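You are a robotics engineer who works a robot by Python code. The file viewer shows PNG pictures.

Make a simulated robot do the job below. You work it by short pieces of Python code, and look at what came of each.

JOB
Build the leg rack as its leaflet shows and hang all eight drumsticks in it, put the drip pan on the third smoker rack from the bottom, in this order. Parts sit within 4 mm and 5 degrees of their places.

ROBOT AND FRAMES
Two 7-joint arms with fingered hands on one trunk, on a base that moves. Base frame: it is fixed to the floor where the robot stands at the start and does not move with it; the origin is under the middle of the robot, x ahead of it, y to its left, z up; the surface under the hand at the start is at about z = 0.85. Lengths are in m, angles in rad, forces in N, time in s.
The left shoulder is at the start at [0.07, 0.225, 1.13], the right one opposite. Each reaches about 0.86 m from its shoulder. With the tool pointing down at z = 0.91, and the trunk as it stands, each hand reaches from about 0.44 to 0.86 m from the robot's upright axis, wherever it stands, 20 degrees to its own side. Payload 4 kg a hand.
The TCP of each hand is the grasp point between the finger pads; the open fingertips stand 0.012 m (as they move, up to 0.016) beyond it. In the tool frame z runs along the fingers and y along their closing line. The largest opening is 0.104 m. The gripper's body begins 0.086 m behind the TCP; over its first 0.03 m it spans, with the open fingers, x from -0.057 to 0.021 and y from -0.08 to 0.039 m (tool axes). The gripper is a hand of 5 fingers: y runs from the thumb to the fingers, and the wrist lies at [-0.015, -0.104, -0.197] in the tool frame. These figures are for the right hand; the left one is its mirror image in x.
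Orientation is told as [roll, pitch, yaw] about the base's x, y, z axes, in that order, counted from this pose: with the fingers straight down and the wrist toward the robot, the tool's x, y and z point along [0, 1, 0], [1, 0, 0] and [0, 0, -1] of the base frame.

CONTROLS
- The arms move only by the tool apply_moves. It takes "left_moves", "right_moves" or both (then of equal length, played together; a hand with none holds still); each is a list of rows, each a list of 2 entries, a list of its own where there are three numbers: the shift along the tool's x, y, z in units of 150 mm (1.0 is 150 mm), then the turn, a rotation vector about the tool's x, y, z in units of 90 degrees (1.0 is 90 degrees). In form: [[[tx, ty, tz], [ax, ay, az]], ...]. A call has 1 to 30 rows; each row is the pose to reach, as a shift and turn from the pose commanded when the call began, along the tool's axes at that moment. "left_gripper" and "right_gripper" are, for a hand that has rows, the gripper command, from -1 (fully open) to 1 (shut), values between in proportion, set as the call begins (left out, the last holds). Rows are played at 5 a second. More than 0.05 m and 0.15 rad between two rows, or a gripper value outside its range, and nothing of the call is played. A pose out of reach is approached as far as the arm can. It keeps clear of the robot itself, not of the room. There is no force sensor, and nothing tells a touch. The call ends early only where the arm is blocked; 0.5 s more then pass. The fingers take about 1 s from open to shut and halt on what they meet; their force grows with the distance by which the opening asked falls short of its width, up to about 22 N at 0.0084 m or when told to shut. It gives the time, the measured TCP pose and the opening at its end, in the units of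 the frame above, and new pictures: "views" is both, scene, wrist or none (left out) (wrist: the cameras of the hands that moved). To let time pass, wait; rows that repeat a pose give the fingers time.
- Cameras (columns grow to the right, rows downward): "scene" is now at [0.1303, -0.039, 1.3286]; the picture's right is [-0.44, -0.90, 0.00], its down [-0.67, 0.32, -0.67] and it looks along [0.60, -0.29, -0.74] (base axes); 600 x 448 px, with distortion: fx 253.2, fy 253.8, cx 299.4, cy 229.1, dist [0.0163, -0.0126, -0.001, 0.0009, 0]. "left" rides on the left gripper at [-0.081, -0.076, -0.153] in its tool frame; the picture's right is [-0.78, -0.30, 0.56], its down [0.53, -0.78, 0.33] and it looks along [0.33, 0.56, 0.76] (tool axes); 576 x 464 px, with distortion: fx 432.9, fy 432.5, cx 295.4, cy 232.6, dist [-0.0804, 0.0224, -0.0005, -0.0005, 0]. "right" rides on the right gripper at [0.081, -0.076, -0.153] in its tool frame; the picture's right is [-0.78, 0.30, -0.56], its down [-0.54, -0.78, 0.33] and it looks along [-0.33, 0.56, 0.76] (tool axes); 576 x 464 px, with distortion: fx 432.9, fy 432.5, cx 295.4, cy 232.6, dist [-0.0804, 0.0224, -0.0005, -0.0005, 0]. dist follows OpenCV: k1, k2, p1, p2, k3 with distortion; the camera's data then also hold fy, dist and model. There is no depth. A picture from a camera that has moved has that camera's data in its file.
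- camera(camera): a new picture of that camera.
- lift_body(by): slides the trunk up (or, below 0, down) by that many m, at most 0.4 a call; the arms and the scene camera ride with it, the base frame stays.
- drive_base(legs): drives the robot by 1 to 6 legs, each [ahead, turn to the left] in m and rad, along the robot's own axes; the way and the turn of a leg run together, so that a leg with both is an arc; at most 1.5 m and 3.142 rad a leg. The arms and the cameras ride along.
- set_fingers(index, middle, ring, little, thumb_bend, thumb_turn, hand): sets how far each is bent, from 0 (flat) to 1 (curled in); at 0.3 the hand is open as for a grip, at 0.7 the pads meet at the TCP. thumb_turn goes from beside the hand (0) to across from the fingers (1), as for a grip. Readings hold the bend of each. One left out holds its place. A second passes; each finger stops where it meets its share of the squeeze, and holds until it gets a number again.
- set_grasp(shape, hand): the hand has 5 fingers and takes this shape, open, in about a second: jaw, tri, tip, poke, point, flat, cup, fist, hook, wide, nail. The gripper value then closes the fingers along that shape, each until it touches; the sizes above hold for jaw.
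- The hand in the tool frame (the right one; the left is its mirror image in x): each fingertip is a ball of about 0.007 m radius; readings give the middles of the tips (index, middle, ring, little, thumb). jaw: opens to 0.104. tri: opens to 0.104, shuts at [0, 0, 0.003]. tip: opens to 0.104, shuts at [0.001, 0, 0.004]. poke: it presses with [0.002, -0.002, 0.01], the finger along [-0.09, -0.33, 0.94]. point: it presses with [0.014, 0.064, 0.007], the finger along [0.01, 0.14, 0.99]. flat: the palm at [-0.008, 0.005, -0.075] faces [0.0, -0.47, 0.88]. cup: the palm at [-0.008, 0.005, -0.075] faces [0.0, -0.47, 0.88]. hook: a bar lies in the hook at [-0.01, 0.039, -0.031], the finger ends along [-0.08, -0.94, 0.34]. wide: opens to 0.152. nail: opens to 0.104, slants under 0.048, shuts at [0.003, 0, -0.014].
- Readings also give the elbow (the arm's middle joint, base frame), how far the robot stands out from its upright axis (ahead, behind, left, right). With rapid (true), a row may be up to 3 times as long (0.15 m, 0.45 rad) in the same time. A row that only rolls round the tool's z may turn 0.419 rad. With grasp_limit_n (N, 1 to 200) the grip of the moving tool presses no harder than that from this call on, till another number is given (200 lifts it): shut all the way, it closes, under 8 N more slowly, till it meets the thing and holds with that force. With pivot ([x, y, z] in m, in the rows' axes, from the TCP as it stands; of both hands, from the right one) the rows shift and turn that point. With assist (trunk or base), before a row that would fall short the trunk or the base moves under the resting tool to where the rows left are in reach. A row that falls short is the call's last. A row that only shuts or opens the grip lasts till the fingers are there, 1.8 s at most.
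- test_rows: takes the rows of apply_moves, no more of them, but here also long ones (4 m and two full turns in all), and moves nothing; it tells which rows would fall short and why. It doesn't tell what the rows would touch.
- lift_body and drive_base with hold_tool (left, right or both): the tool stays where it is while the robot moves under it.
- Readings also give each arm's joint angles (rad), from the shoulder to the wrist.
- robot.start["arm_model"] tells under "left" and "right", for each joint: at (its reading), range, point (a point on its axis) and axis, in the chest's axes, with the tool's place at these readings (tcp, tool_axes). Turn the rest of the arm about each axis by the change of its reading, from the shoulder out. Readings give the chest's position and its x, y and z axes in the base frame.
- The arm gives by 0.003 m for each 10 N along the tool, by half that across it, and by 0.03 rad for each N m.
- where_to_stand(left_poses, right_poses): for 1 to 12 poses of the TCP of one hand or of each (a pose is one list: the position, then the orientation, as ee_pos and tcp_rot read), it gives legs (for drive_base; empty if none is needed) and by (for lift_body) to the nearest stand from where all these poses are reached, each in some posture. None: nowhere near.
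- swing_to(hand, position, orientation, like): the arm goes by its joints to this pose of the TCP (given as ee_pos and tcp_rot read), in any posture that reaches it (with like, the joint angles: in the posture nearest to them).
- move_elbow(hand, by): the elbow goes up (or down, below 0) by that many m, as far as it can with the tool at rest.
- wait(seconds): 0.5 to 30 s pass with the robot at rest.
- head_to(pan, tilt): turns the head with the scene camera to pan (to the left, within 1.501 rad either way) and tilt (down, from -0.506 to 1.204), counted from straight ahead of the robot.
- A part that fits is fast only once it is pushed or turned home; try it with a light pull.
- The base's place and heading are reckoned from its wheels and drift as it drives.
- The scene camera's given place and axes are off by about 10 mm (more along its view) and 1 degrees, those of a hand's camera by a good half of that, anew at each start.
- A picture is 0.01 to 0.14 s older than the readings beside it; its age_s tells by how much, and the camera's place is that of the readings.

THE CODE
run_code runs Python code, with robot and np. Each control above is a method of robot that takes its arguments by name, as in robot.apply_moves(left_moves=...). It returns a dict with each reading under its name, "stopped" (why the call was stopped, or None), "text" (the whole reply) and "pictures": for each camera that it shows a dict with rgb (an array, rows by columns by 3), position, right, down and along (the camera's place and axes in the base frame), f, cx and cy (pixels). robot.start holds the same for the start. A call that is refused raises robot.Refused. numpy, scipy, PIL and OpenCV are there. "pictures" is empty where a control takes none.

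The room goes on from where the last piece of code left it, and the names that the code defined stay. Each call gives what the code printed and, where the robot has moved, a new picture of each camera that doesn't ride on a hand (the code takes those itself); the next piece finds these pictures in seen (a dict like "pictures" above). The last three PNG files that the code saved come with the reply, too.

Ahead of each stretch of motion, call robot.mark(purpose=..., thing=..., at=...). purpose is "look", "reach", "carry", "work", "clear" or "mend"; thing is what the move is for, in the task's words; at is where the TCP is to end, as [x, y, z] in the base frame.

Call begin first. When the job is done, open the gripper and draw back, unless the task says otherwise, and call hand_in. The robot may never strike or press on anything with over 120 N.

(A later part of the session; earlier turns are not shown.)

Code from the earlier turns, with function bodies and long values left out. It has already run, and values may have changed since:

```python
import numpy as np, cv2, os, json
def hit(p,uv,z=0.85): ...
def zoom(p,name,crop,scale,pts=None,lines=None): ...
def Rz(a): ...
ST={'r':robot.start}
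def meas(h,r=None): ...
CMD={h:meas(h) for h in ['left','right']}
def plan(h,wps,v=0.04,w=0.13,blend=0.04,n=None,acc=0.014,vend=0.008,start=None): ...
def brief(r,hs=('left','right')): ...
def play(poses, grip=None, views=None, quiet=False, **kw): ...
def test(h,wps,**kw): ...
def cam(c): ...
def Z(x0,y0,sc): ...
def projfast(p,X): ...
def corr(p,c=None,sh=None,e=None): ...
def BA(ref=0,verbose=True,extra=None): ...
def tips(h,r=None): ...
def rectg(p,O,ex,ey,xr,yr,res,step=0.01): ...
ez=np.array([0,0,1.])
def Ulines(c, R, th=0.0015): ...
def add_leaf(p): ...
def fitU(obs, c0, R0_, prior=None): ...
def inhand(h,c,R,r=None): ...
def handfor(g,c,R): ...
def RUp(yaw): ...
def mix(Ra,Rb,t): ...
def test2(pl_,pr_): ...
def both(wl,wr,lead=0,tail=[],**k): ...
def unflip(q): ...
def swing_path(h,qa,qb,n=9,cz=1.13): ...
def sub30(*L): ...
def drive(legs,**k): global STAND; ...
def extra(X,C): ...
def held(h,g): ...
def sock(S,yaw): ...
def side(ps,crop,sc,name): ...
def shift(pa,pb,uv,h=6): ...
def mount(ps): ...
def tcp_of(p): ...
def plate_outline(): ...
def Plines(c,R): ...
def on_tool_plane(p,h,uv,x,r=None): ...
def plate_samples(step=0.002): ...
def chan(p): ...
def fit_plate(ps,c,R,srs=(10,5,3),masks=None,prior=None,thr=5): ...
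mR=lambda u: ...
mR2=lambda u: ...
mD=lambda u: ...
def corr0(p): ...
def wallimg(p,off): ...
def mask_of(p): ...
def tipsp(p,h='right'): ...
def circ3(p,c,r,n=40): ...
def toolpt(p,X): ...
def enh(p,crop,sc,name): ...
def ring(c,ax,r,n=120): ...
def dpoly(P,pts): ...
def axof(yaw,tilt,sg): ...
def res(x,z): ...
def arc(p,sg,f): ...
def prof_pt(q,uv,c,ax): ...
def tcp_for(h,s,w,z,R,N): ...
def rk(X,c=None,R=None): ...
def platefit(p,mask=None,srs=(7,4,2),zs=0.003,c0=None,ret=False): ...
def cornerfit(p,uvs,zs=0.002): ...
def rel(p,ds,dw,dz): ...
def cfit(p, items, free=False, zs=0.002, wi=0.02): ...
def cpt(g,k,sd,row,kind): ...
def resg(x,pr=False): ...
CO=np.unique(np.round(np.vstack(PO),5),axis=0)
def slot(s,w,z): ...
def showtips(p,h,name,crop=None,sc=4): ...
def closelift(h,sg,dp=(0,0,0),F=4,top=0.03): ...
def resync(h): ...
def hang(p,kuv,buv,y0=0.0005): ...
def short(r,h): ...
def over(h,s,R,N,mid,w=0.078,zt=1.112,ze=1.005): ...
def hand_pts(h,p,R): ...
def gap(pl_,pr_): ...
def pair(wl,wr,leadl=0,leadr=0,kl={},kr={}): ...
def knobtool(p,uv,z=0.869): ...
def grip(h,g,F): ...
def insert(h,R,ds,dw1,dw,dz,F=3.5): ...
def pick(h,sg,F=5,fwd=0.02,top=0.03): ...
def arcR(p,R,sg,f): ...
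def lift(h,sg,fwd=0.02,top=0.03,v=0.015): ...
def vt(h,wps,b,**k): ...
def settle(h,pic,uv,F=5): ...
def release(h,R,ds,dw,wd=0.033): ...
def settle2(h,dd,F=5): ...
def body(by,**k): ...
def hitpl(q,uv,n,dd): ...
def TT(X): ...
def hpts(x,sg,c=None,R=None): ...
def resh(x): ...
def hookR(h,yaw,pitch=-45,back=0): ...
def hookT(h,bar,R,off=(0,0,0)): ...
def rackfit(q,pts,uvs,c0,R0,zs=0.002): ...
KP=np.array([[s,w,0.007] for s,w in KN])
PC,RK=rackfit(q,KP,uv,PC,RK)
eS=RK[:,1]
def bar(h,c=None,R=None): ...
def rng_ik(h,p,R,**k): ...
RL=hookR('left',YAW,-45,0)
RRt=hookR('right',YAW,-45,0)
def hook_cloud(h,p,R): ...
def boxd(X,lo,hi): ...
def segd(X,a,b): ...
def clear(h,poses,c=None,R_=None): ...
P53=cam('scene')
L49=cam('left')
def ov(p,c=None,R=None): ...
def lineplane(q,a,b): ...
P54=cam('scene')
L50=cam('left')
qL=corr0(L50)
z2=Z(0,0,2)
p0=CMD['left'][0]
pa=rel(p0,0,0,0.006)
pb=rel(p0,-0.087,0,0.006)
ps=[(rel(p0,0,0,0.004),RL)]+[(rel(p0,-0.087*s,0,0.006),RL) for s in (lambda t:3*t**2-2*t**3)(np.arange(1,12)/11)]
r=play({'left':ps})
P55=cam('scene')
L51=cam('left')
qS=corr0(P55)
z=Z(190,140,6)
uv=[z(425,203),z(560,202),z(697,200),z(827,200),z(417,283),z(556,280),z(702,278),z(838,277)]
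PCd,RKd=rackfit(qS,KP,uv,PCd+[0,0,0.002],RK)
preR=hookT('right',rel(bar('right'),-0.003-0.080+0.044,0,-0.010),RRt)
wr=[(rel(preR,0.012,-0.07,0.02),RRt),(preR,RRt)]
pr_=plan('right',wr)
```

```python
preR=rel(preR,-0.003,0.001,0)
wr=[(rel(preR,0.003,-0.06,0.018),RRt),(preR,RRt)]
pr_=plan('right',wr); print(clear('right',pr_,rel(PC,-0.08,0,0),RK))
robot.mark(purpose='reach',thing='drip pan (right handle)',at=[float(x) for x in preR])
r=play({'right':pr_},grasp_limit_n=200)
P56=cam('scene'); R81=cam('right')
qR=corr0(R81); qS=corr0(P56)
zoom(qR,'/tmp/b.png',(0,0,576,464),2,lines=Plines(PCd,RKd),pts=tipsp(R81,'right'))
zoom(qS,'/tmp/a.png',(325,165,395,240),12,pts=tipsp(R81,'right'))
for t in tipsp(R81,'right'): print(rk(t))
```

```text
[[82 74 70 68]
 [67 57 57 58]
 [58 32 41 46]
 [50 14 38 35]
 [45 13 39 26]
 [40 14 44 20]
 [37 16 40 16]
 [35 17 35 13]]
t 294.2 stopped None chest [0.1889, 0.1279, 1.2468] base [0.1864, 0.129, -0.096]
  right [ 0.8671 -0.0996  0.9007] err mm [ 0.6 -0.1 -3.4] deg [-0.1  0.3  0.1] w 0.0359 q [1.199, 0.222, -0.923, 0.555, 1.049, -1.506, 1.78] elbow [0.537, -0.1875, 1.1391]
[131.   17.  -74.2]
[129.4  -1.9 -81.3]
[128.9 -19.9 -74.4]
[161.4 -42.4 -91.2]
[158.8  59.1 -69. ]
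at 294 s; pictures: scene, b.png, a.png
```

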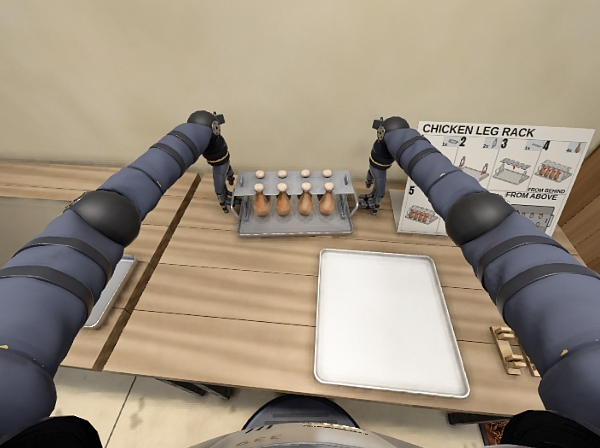

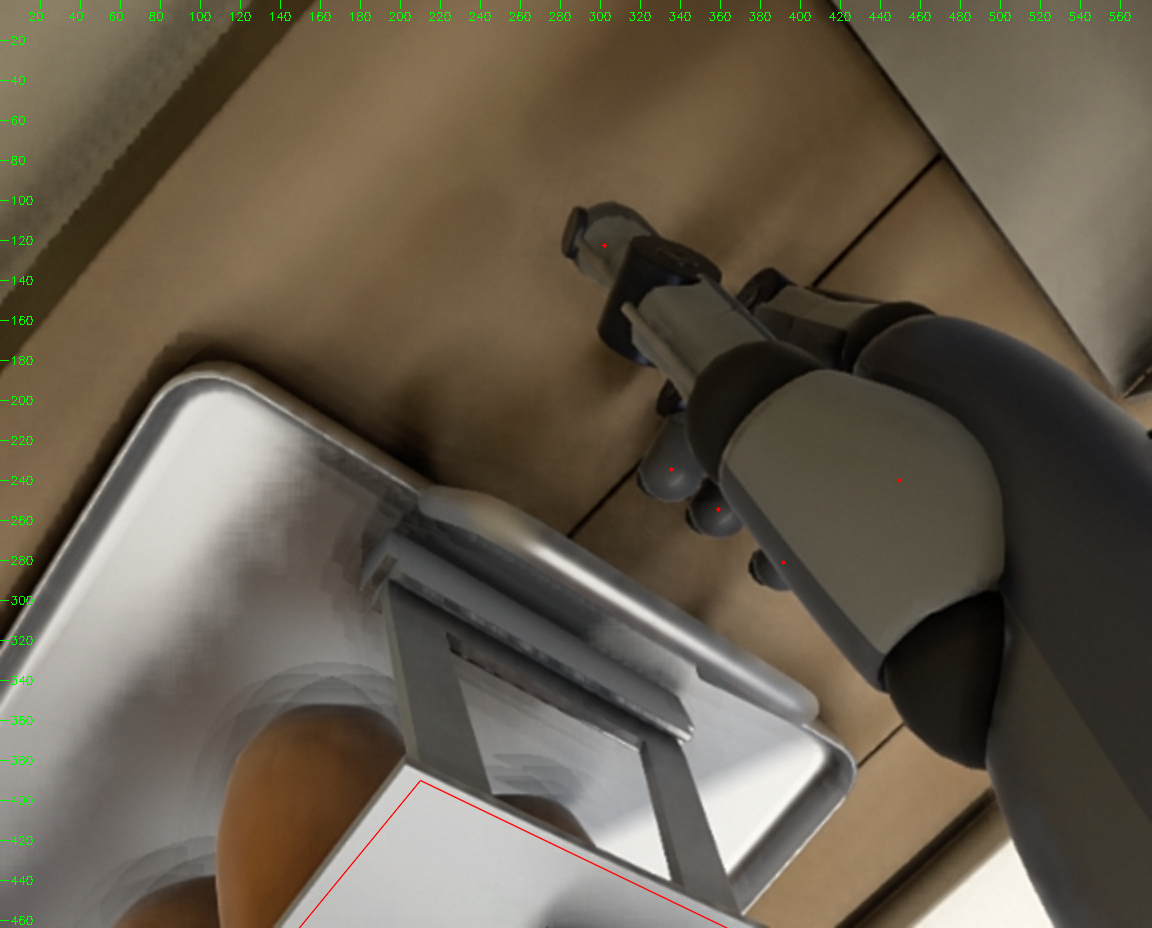

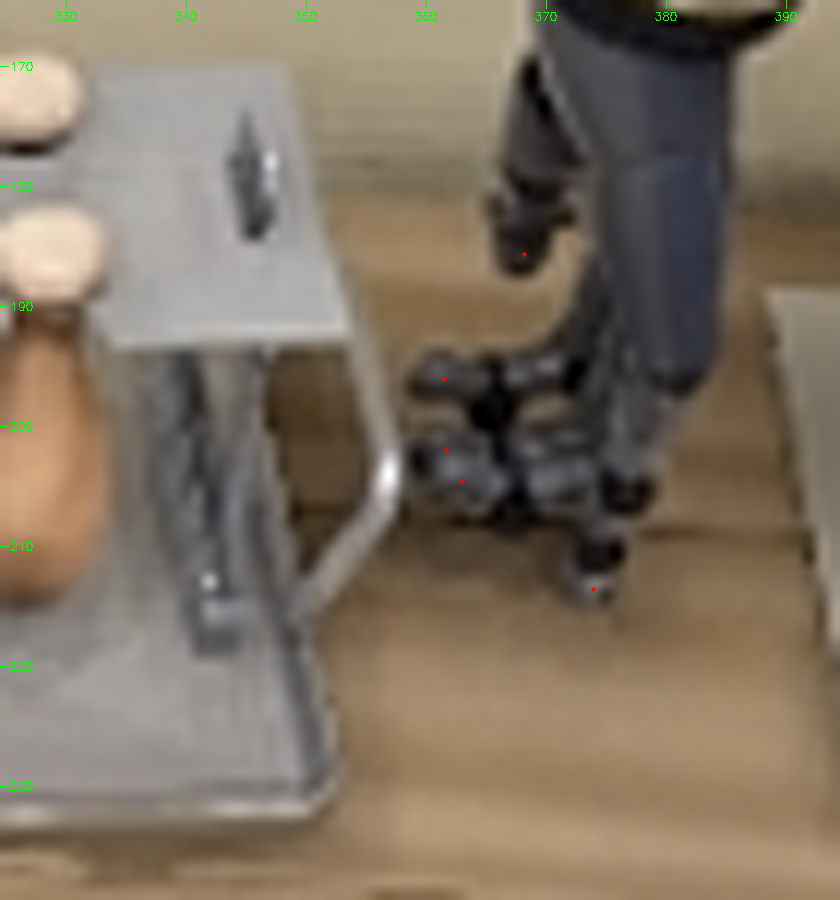

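```python
z2=Z(0,0,2); zs=Z(325,165,12)
print([rk(hit(qR,z2(*u),PC[2]-0.055)) for u in ((490,508),(560,556),(720,658),(803,708))],[rk(hit(qS,zs(*u),PC[2]-0.055)) for u in ((362,340),(388,475),(388,500))])
print('feet',[rk(hit(qR,z2(*u),0.868)) for u in ((428,500),(700,665))])
n1,d1=lineplane(qR,z2(560,556),z2(720,658)); n2,d2=lineplane(qS,zs(362,340),zs(386,460))
print(rk(np.linalg.solve(np.array([n1,n2,eS]),[d1,d2,eS@PC])))
print(rk(CMD['left'][0]),rk(meas('left')[0]),rk(CMD['right'][0]),rk(meas('right')[0]))
for t in tipsp(L51,'left'): print(rk(t))
```

```text
[array([107.2,  49.5, -55. ]), array([106.7,  32.5, -55. ]), array([106.7, -10.5, -55. ]), array([107.2, -35.8, -55. ])] [array([105.5,  11.8, -55. ]), array([104.2, -36.5, -55. ]), array([102.8, -45. , -55. ])]
feet [array([ 89.5,  50.6, -96.7]), array([ 90.8, -35.7, -96.7])]
[106.1  -0.  -57.5]
[-216.5   10.   -37.6] [-215.     9.8  -41.3] [ 94.5  11.  -60.6] [ 94.6  11.7 -64. ]
[-249.3   19.2  -56.1]
[-246.8   -1.7  -61.6]
[-247.5  -19.6  -54.9]
[-279.8  -41.6  -71.6]
[-277.8   59.1  -48.1]
at 294 s; pictures: none, as the robot has not moved
```

```python
pR0=CMD['right'][0]; pL0=CMD['left'][0]
sm=lambda t:3*t**2-2*t**3
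pr_=[(rel(pR0,a,b,c),RRt) for a,b,c in ((-0.010,0.005,0.001),(-0.025,0.008,0.001),(-0.039,0.008,0.001),(-0.044,0.008,0.006),(-0.044,0.008,0.014),(-0.044,0.008,0.021),(-0.044,0.008,0.028))]
pl_=[(pL0,RL)]*6+[(rel(pL0,0.001,0,0.001),RL)]
for k,dz in enumerate((0.007,0.015,0.023,0.028,0.030)):
    pr_.append((rel(pR0,-0.044,0.008,0.027+dz),RRt)); pl_.append((rel(pL0,min(0.003,0.002+0.001*k),0,dz),RL))
test2(pl_,pr_)
robot.mark(purpose='carry',thing='drip pan with the loaded leg rack',at=[float(x) for x in pr_[-1][0]])
r=play({'left':pl_,'right':pr_})
for h in ('left','right'): print(r[h+'_bend'],r[h+'_fingertips'])
P57=cam('scene'); R82=cam('right'); L52=cam('left')
PCe=rel(PC,-0.078,0.004,0.034)
zoom(corr0(P57),'/tmp/a.png',(200,130,390,250),6,lines=Plines(PCe,RK))
side([L52,R82],(0,0,576,464),1.2,'/tmp/b.png')
```

```text
12 ['every row is in reach']
t 297.0 stopped None chest [0.1911, 0.1285, 1.2488] base [0.1864, 0.129, -0.096]
  left [0.8961 0.2092 0.9521] err mm [ 3.7  1.8 -5. ] deg [-0.8  0.2 -0.1] w 0.035 q [1.272, 0.284, -1.054, 0.702, 1.204, -1.564, 1.909] elbow [0.5976, 0.3929, 1.1623]
  right [ 0.8796 -0.0565  0.9546] err mm [ 1.3 -0.1 -6.5] deg [1.  0.  0.1] w 0.0353 q [1.286, 0.161, -0.948, 0.562, 1.087, -1.571, 1.859] elbow [0.552, -0.17, 1.1676]
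[0.55, 0.53, 0.54, 0.15, 0.77, 0.14] [[-0.0077, 0.0373, -0.0158], [0.0111, 0.0367, -0.0101], [0.0295, 0.0353, -0.0153], [0.0511, 0.0667, -0.0267], [-0.0495, 0.0487, -0.042]]
[0.57, 0.52, 0.55, 0.15, 0.33, 0.14] [[0.0081, 0.0357, -0.0161], [-0.0108, 0.0366, -0.0108], [-0.0279, 0.0343, -0.0151], [-0.0515, 0.0672, -0.0261], [0.0501, 0.0485, -0.0406]]
at 297 s; pictures: scene, a.png, b.png
```

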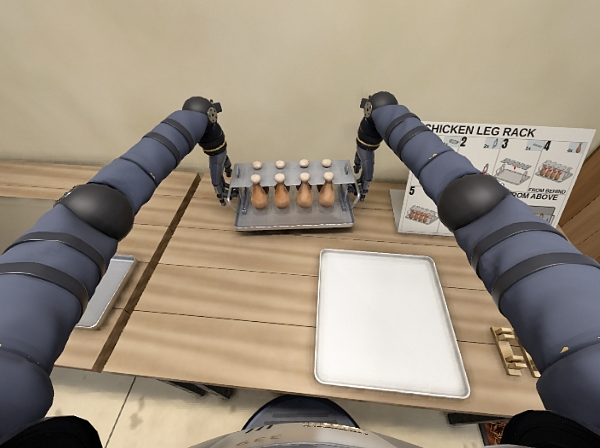

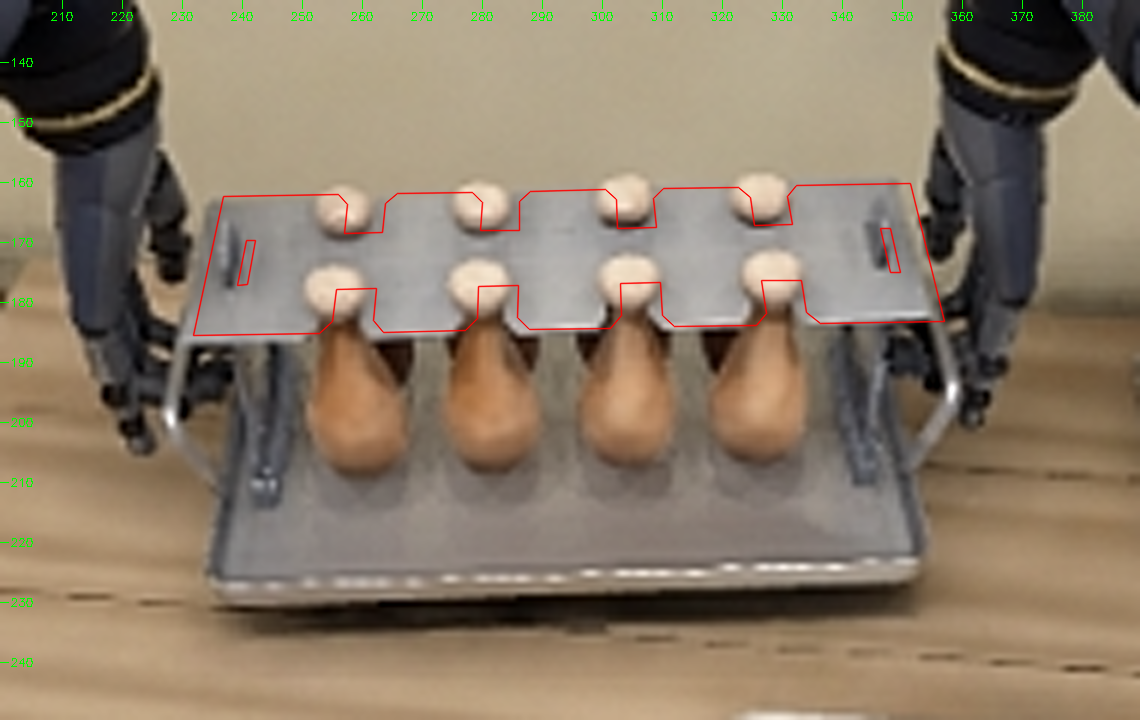

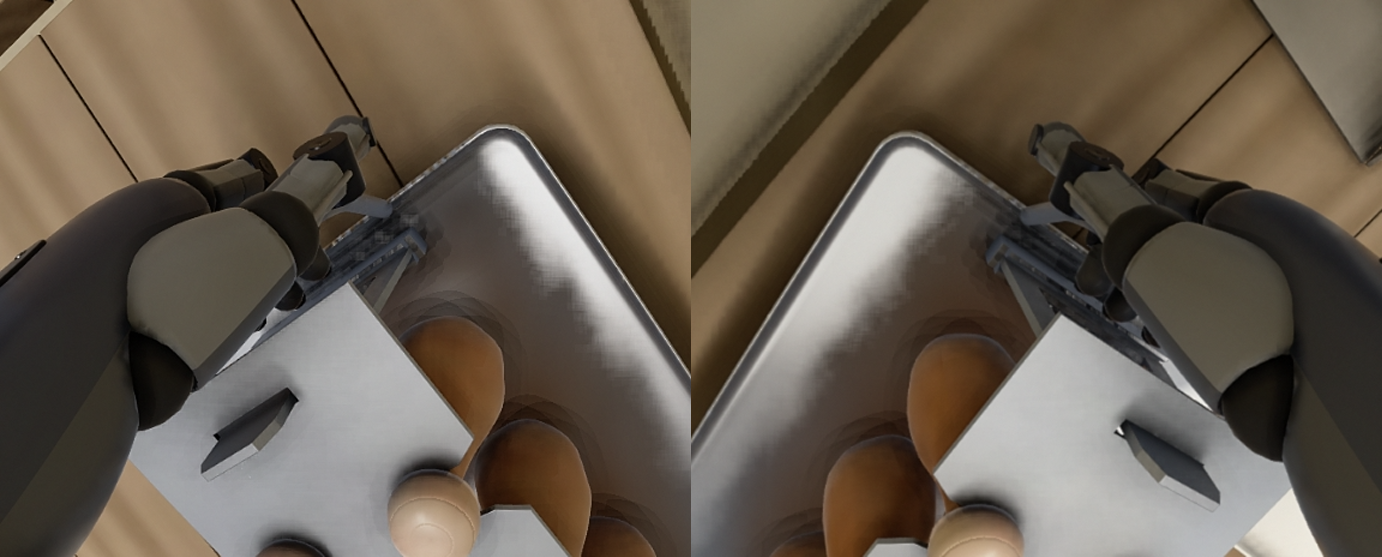

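```python
def both(off_list,R_list=None,piv=None):
    # rigid motion of both hands: list of shifts (and rotations about piv)
    out={}
    for h in ('left','right'):
        p,R=CMD[h]; L=[]
        for i,o in enumerate(off_list):
            if R_list is None: L.append((p+o,R))
            else: L.append((piv+R_list[i]@(p-piv)+o,R_list[i]@R))
        out[h]=L
    return out
def fwd(): 
    th=ST['r']['robot x, y, heading'][2]; return np.array([np.cos(th),np.sin(th),0]),np.array([-np.sin(th),np.cos(th),0])
def local(X):
    b=ST['r']['robot x, y, heading']; return np.round(Rz(-b[2])@(np.array(X)-[b[0],b[1],0]),3)
print(local(PCe))
f_,l_=fwd()
t=np.arange(1,15)/14; s=sm(t)
offs=[-f_*0.13*sm(max(0,(x-0.1)/0.9))+ez*0.10*sm(min(1,x/0.9))-l_*local(PCe)[1]*sm(x) for x in t]
PS=both(offs); test2(PS['left'],PS['right'])
print(np.round(np.abs(np.diff(np.array([np.zeros(3)]*2+offs+[offs[-1]]),2,axis=0)).max(0)/0.04,2))
```

```text
[0.69  0.01  0.999]
14 ['every row is in reach']
[0.1  0.   0.08]
at 297 s; pictures: scene
```

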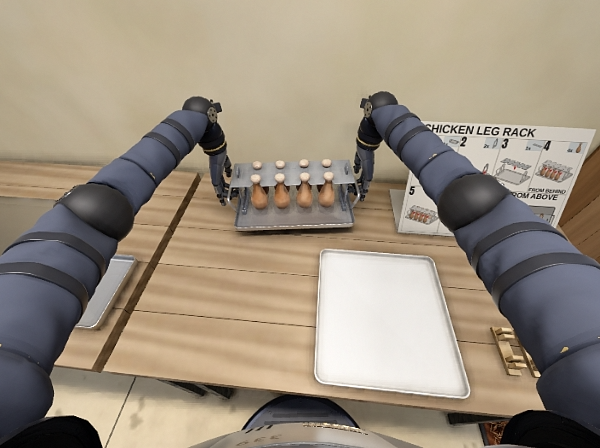

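```python
robot.mark(purpose='carry',thing='drip pan with the loaded leg rack',at=[float(x) for x in PS['right'][-1][0]])
r=play(PS)
PCe=PCe+offs[-1]
for h in ('left','right'): print(r[h+'_bend'],local(r[h+'_elbow']))
print(r['stands out'])
P58=cam('scene'); R83=cam('right'); L53=cam('left')
zoom(corr0(P58),'/tmp/a.png',(180,110,420,260),5,lines=Plines(PCe,RK))
side([L53,R83],(0,0,576,464),1.2,'/tmp/b.png')
```

```text
t 300.4 stopped None chest [0.1904, 0.1298, 1.2473] base [0.1864, 0.129, -0.096]
  left [0.7651 0.2108 1.0545] err mm [ 3.1  0.9 -2.6] deg [-0.8  0.2 -0.1] w 0.0347 q [1.243, 0.634, -1.014, 1.574, 1.398, -1.801, 2.426] elbow [0.5591, 0.5018, 1.1681]
  right [ 0.7509 -0.0549  1.0555] err mm [ 3.  -1.1 -5.6] deg [ 1. -0. -0.] w 0.0353 q [1.25, 0.592, -1.007, 1.524, 1.379, -1.812, 2.396] elbow [0.4904, -0.2958, 1.1695]
[0.54, 0.53, 0.54, 0.15, 0.77, 0.14] [0.335 0.407 1.168]
[0.57, 0.52, 0.55, 0.15, 0.33, 0.14] [ 0.343 -0.394  1.17 ]
[0.64, 0.27, 0.487, 0.476]
at 300 s; pictures: scene, a.png, b.png
```

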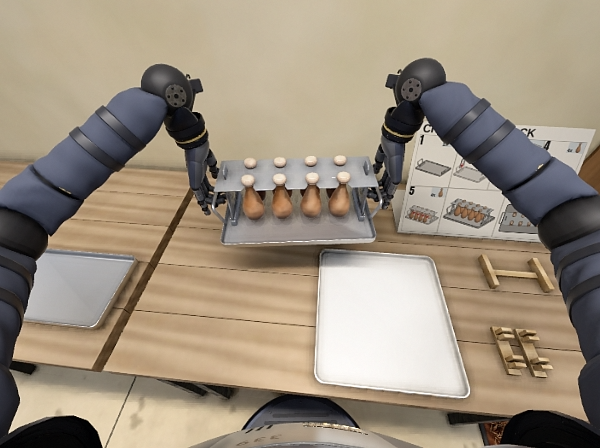

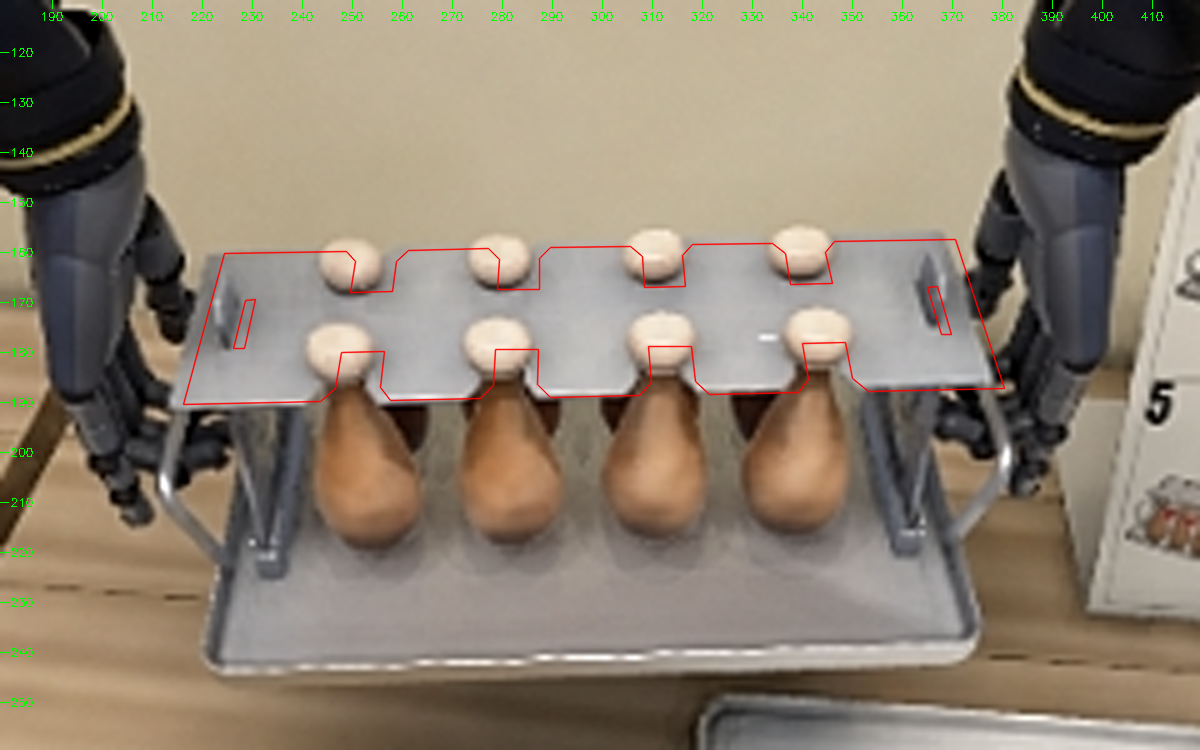

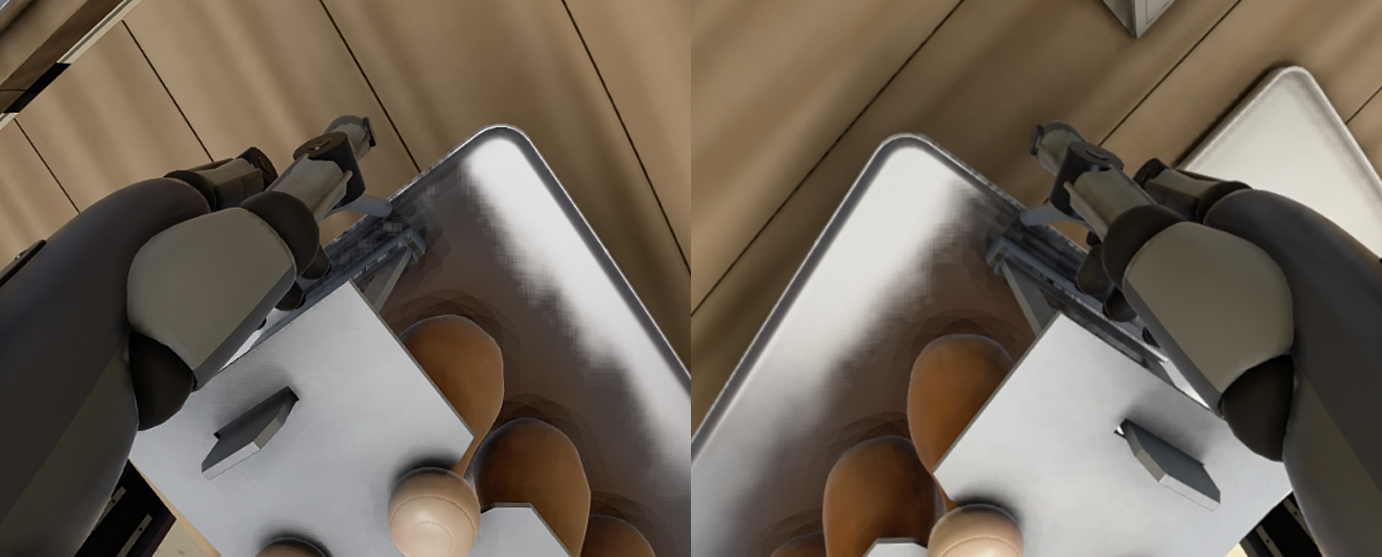

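```python
def loadchk(name='/tmp/b.png'):
    a,b=cam('left'),cam('right')
    print('L',[shift(L53,a,np.array(u),h=8) for u in ((293,235),(393,365),(322,172),(358,425))])
    print('R',[shift(R83,b,np.array(u),h=8) for u in ((306,261),(203,395),(278,178),(357,358))])
    for h in ('left','right'): print(ST['r'][h+'_bend'][:3],end=' ')
    print()
    side([a,b],(0,0,576,464),1.0,name); return a,b
robot.mark(purpose='carry',thing='drip pan with the loaded leg rack',at=[0.2,0.7,1.245])
r=body(0.19)
r=robot.head_to(pan=0.0,tilt=0.6); ST['r']=r
t0=r['time_s']
r=drive([[-0.2,0.0]])
print(r['time_s']-t0)
L54,R84=loadchk()
```

```text
t 303.3 stopped None chest [0.1925, 0.1284, 1.4375] base [0.1864, 0.129, -0.096]
  left [0.7664 0.2107 1.2428] err mm [ 4.4  0.8 -4.3] deg [-0.8  0.3 -0.2] w 0.0347 q [1.253, 0.639, -1.033, 1.573, 1.408, -1.791, 2.426] elbow [0.5613, 0.5052, 1.3627]
  right [ 0.7509 -0.0543  1.245 ] err mm [ 3.  -0.5 -6.1] deg [0.8 0.1 0. ] w 0.0348 q [1.262, 0.597, -1.026, 1.522, 1.393, -1.799, 2.396] elbow [0.4894, -0.2968, 1.3611]
t 306.7 stopped None chest [0.0125, 0.1447, 1.4375] base [-0.0093, 0.1447, -0.099]
  left [0.565  0.231  1.2449] err mm [-1.5  7.1 -2.2] deg [-0.8 -0.  -0.1] w 0.0342 q [1.241, 0.681, -1.018, 1.681, 1.424, -1.799, 2.484] elbow [0.3561, 0.5338, 1.3618]
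  right [ 0.5501 -0.0349  1.2483] err mm [-1.6  4.9 -2.8] deg [ 0.7 -0.1  0.4] w 0.0348 q [1.25, 0.637, -1.011, 1.63, 1.408, -1.81, 2.456] elbow [0.2888, -0.2904, 1.3602]
[]
2.1999999999999886
L [array([-0.8 , -1.31]), array([ 0.32, -1.57]), array([ 0.03, -0.03]), array([ 6.7 , -3.27])]
R [array([-3.32, -0.41]), array([-2.98, -0.83]), None, array([-2.91, -0.69])]
[0.54, 0.53, 0.54] [0.57, 0.52, 0.55]
at 307 s; pictures: scene, b.png
```

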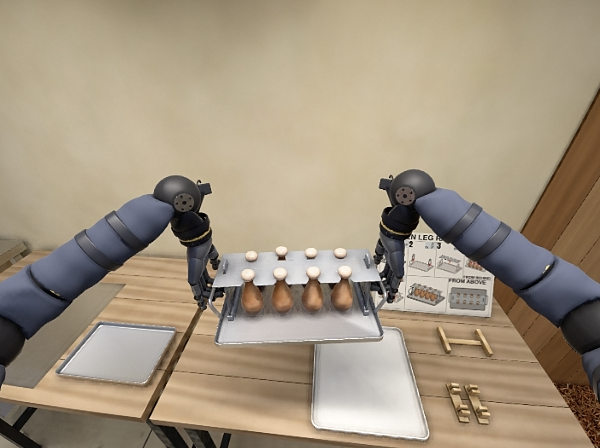

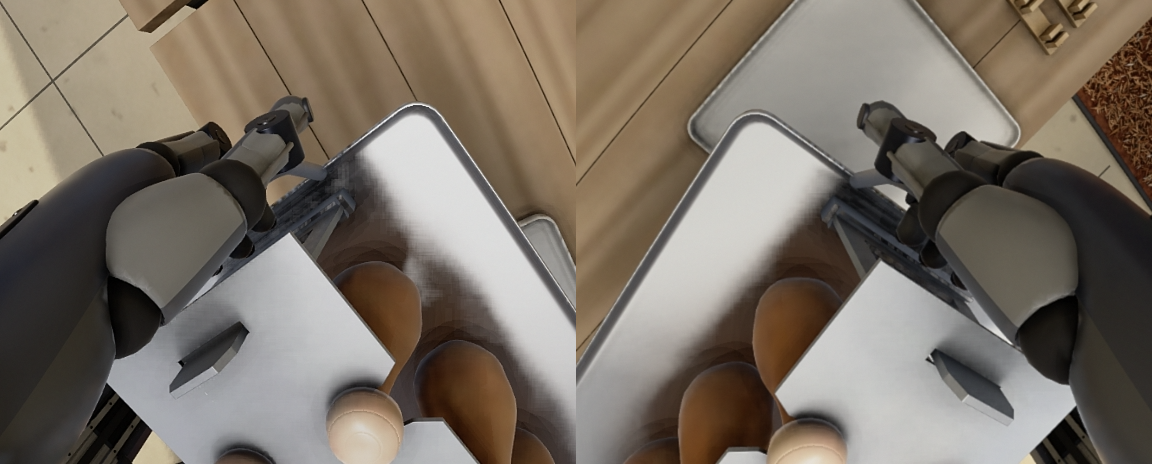

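```python
print(ST['r']['text'])
L55,R85=loadchk()
P59=cam('scene')
side([L53,L54,L55],(280,320,480,464),2.5,'/tmp/a.png')
zoom(P59,'/tmp/c.png',(200,230,400,355),6)
print(local(P59['position']),local(L55['position']))
```

```text
time_s: 306.7
left_ee_pos: [0.565, 0.231, 1.2449]
left_tcp_rot: [-0.002, 0.799, 1.477]
left_gripper_width: 0.0342
left_shape: fingers
left_bend: [0.54, 0.53, 0.54, 0.15, 0.77, 0.14]
left_fingertips: [[-0.0086, 0.0373, -0.0155], [0.0111, 0.0367, -0.0101], [0.0275, 0.0343, -0.0142], [0.0511, 0.0667, -0.0267], [-0.0495, 0.0487, -0.042]]
left_joint angles: [1.241, 0.681, -1.018, 1.681, 1.424, -1.799, 2.484]
left_elbow: [0.3561, 0.5338, 1.3618]
right_ee_pos: [0.5501, -0.0349, 1.2483]
right_tcp_rot: [0.002, 0.797, -1.652]
right_gripper_width: 0.0348
right_shape: fingers
right_bend: [0.57, 0.52, 0.55, 0.15, 0.33, 0.14]
right_fingertips: [[0.0082, 0.0359, -0.0169], [-0.0108, 0.0369, -0.0119], [-0.0279, 0.0343, -0.0151], [-0.0515, 0.0672, -0.0261], [0.0501, 0.0485, -0.0406]]
right_joint angles: [1.25, 0.637, -1.011, 1.63, 1.408, -1.81, 2.456]
right_elbow: [0.2888, -0.2904, 1.3602]
trunk travel left (down, up): [-0.932, 0.008]
robot x, y, heading: [-0.0093, 0.1447, -0.099]
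stands out: [0.635, 0.27, 0.499, 0.488]
chest position: [0.0125, 0.1447, 1.4375]
chest axes: [[0.9954, -0.0951, -0.0143], [0.0951, 0.9955, 0.0001], [0.0142, -0.0015, 0.9999]]
head pan, tilt: [-0.002, 0.602]
L [array([ 0.35, -0.05]), array([ 1.6 , -2.69]), array([-1.76, -0.96]), array([ 8.97, -4.45])]
R [array([-5.84,  0.83]), array([-4.36, -2.2 ]), None, None]
[0.54, 0.53, 0.54] [0.57, 0.52, 0.55] 
[0.159 0.004 1.657] [0.649 0.201 1.401]
at 309 s; pictures: b.png, a.png, c.png
```

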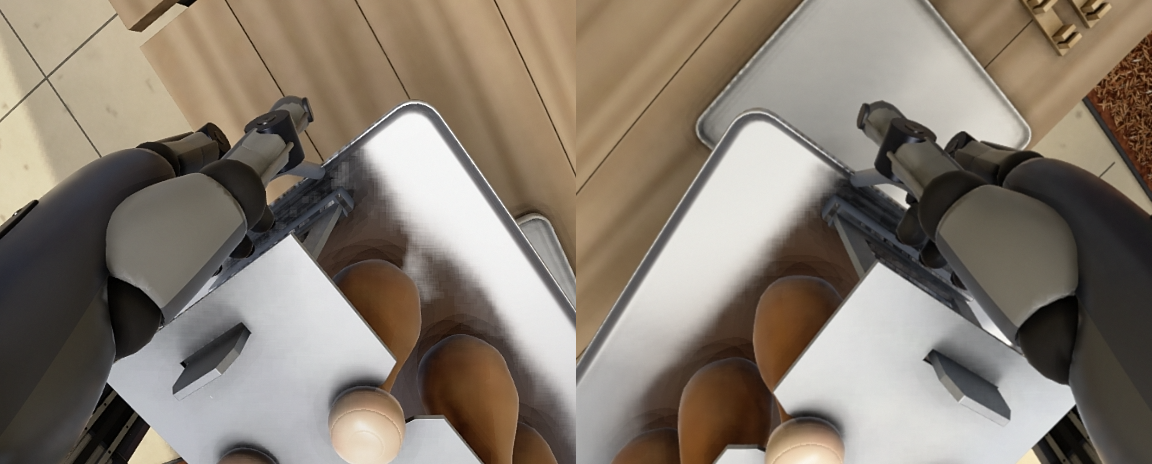

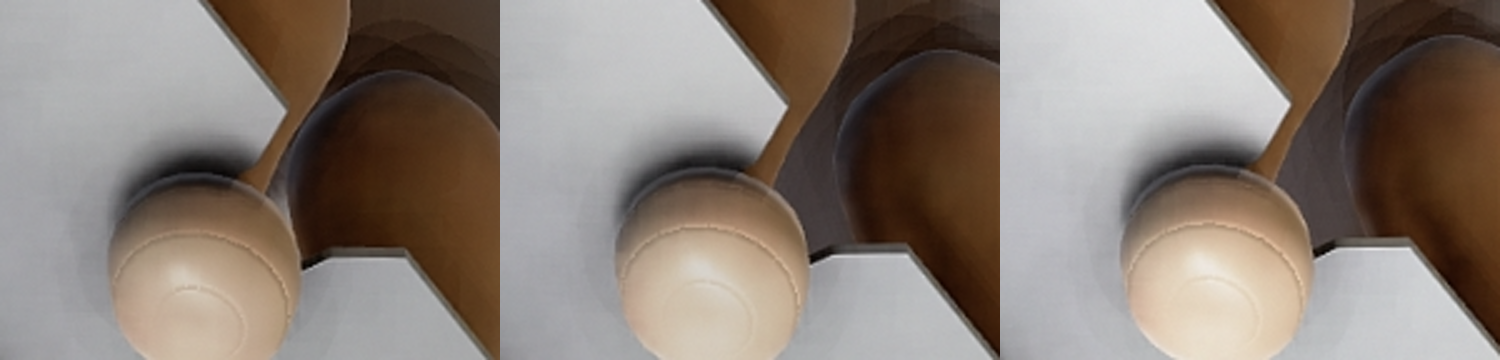

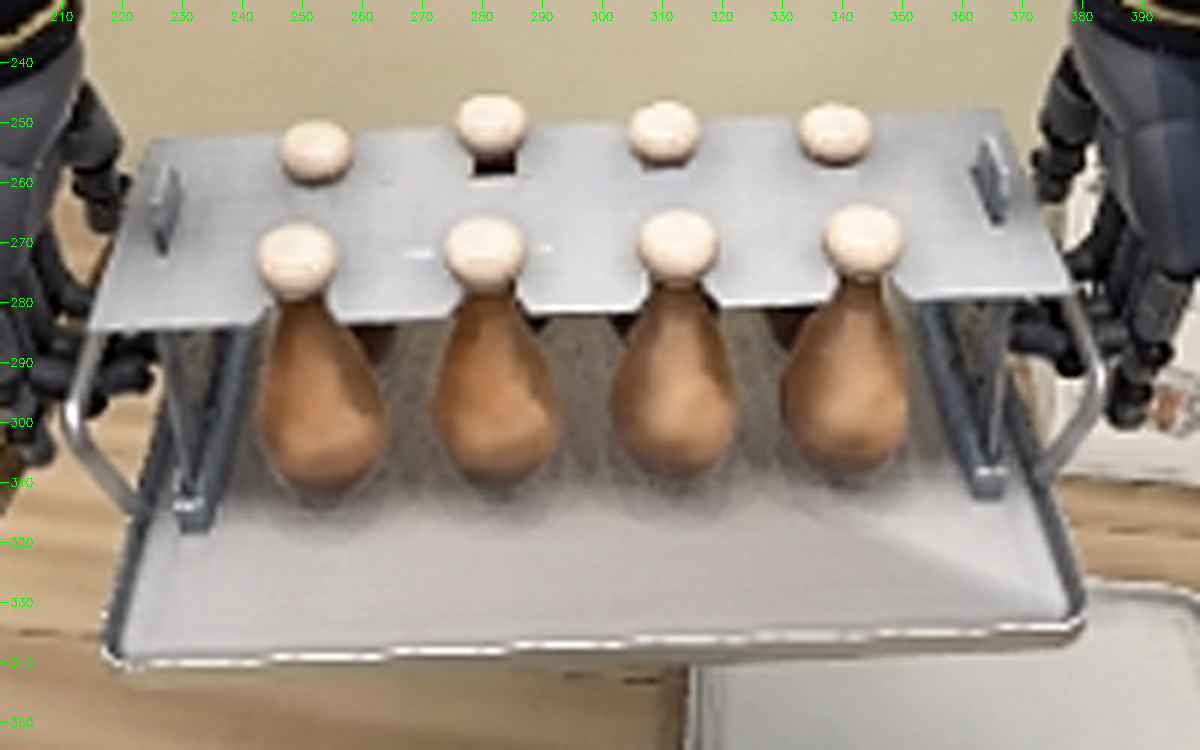

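```python
Pd=r['pictures']['scene']
r=robot.wait(seconds=0.5); ST['r']=r; brief(r); print(r['chest axes'],local(r['chest position']))
P60=cam('scene'); L56=cam('left'); R86=cam('right')
side([Pd,P59,P60],(235,238,360,320),4,'/tmp/a.png')
zoom(L56,'/tmp/b.png',(80,80,576,464),2.5)
zoom(R86,'/tmp/c.png',(0,80,520,464),2.5)
print(CO)
```

```text
t 309.3 stopped None chest [-0.0031, 0.1466, 1.4377] base [-0.0096, 0.1448, -0.097]
  left [0.5694 0.2317 1.2406] err mm [ 2.9  7.8 -6.5] deg [-1.6  0.2 -0.4] w 0.0348 q [1.241, 0.649, -1.026, 1.587, 1.415, -1.778, 2.419] elbow [0.3627, 0.5273, 1.3582]
  right [ 0.5533 -0.0348  1.2446] err mm [ 1.6  5.  -6.5] deg [ 1.8 -0.1  0.6] w 0.0348 q [1.25, 0.606, -1.018, 1.531, 1.4, -1.787, 2.391] elbow [0.293, -0.2825, 1.3591]
[[0.9955, -0.0949, -0.0031], [0.0949, 0.9955, 0.0], [0.0031, -0.0002, 1.0]] [0.006 0.002 1.438]
[[-0.165  -0.05  ]
 [-0.165   0.05  ]
 [-0.1502 -0.016 ]
 [-0.1502  0.016 ]
 [-0.1458 -0.016 ]
 [-0.1458  0.016 ]
 [-0.11   -0.05  ]
 [-0.11    0.05  ]
 [-0.105  -0.042 ]
 [-0.105  -0.02  ]
 [-0.105   0.02  ]
 [-0.105   0.042 ]
 [-0.087  -0.042 ]
 [-0.087  -0.02  ]
 [-0.087   0.02  ]
 [-0.087   0.042 ]
 [-0.082  -0.05  ]
 [-0.082   0.05  ]
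 [-0.046  -0.05  ]
 [-0.046   0.05  ]
 [-0.041  -0.042 ]
 [-0.041  -0.02  ]
 [-0.041   0.02  ]
 [-0.041   0.042 ]
 [-0.023  -0.042 ]
 [-0.023  -0.02  ]
 [-0.023   0.02  ]
 [-0.023   0.042 ]
 [-0.018  -0.05  ]
 [-0.018   0.05  ]
 [ 0.018  -0.05  ]
 [ 0.018   0.05  ]
 [ 0.023  -0.042 ]
 [ 0.023  -0.02  ]
 [ 0.023   0.02  ]
 [ 0.023   0.042 ]
 [ 0.041  -0.042 ]
 [ 0.041  -0.02  ]
 [ 0.041   0.02  ]
 [ 0.041   0.042 ]
 [ 0.046  -0.05  ]
 [ 0.046   0.05  ]
 [ 0.082  -0.05  ]
 [ 0.082   0.05  ]
 [ 0.087  -0.042 ]
 [ 0.087  -0.02  ]
 [ 0.087   0.02  ]
 [ 0.087   0.042 ]
 [ 0.105  -0.042 ]
 [ 0.105  -0.02  ]
 [ 0.105   0.02  ]
 [ 0.105   0.042 ]
 [ 0.11   -0.05  ]
 [ 0.11    0.05  ]
 [ 0.1458 -0.016 ]
 [ 0.1458  0.016 ]
 [ 0.1502 -0.016 ]
 [ 0.1502  0.016 ]
 [ 0.165  -0.05  ]
 [ 0.165   0.05  ]]
at 309 s; pictures: scene, a.png, b.png, c.png
```

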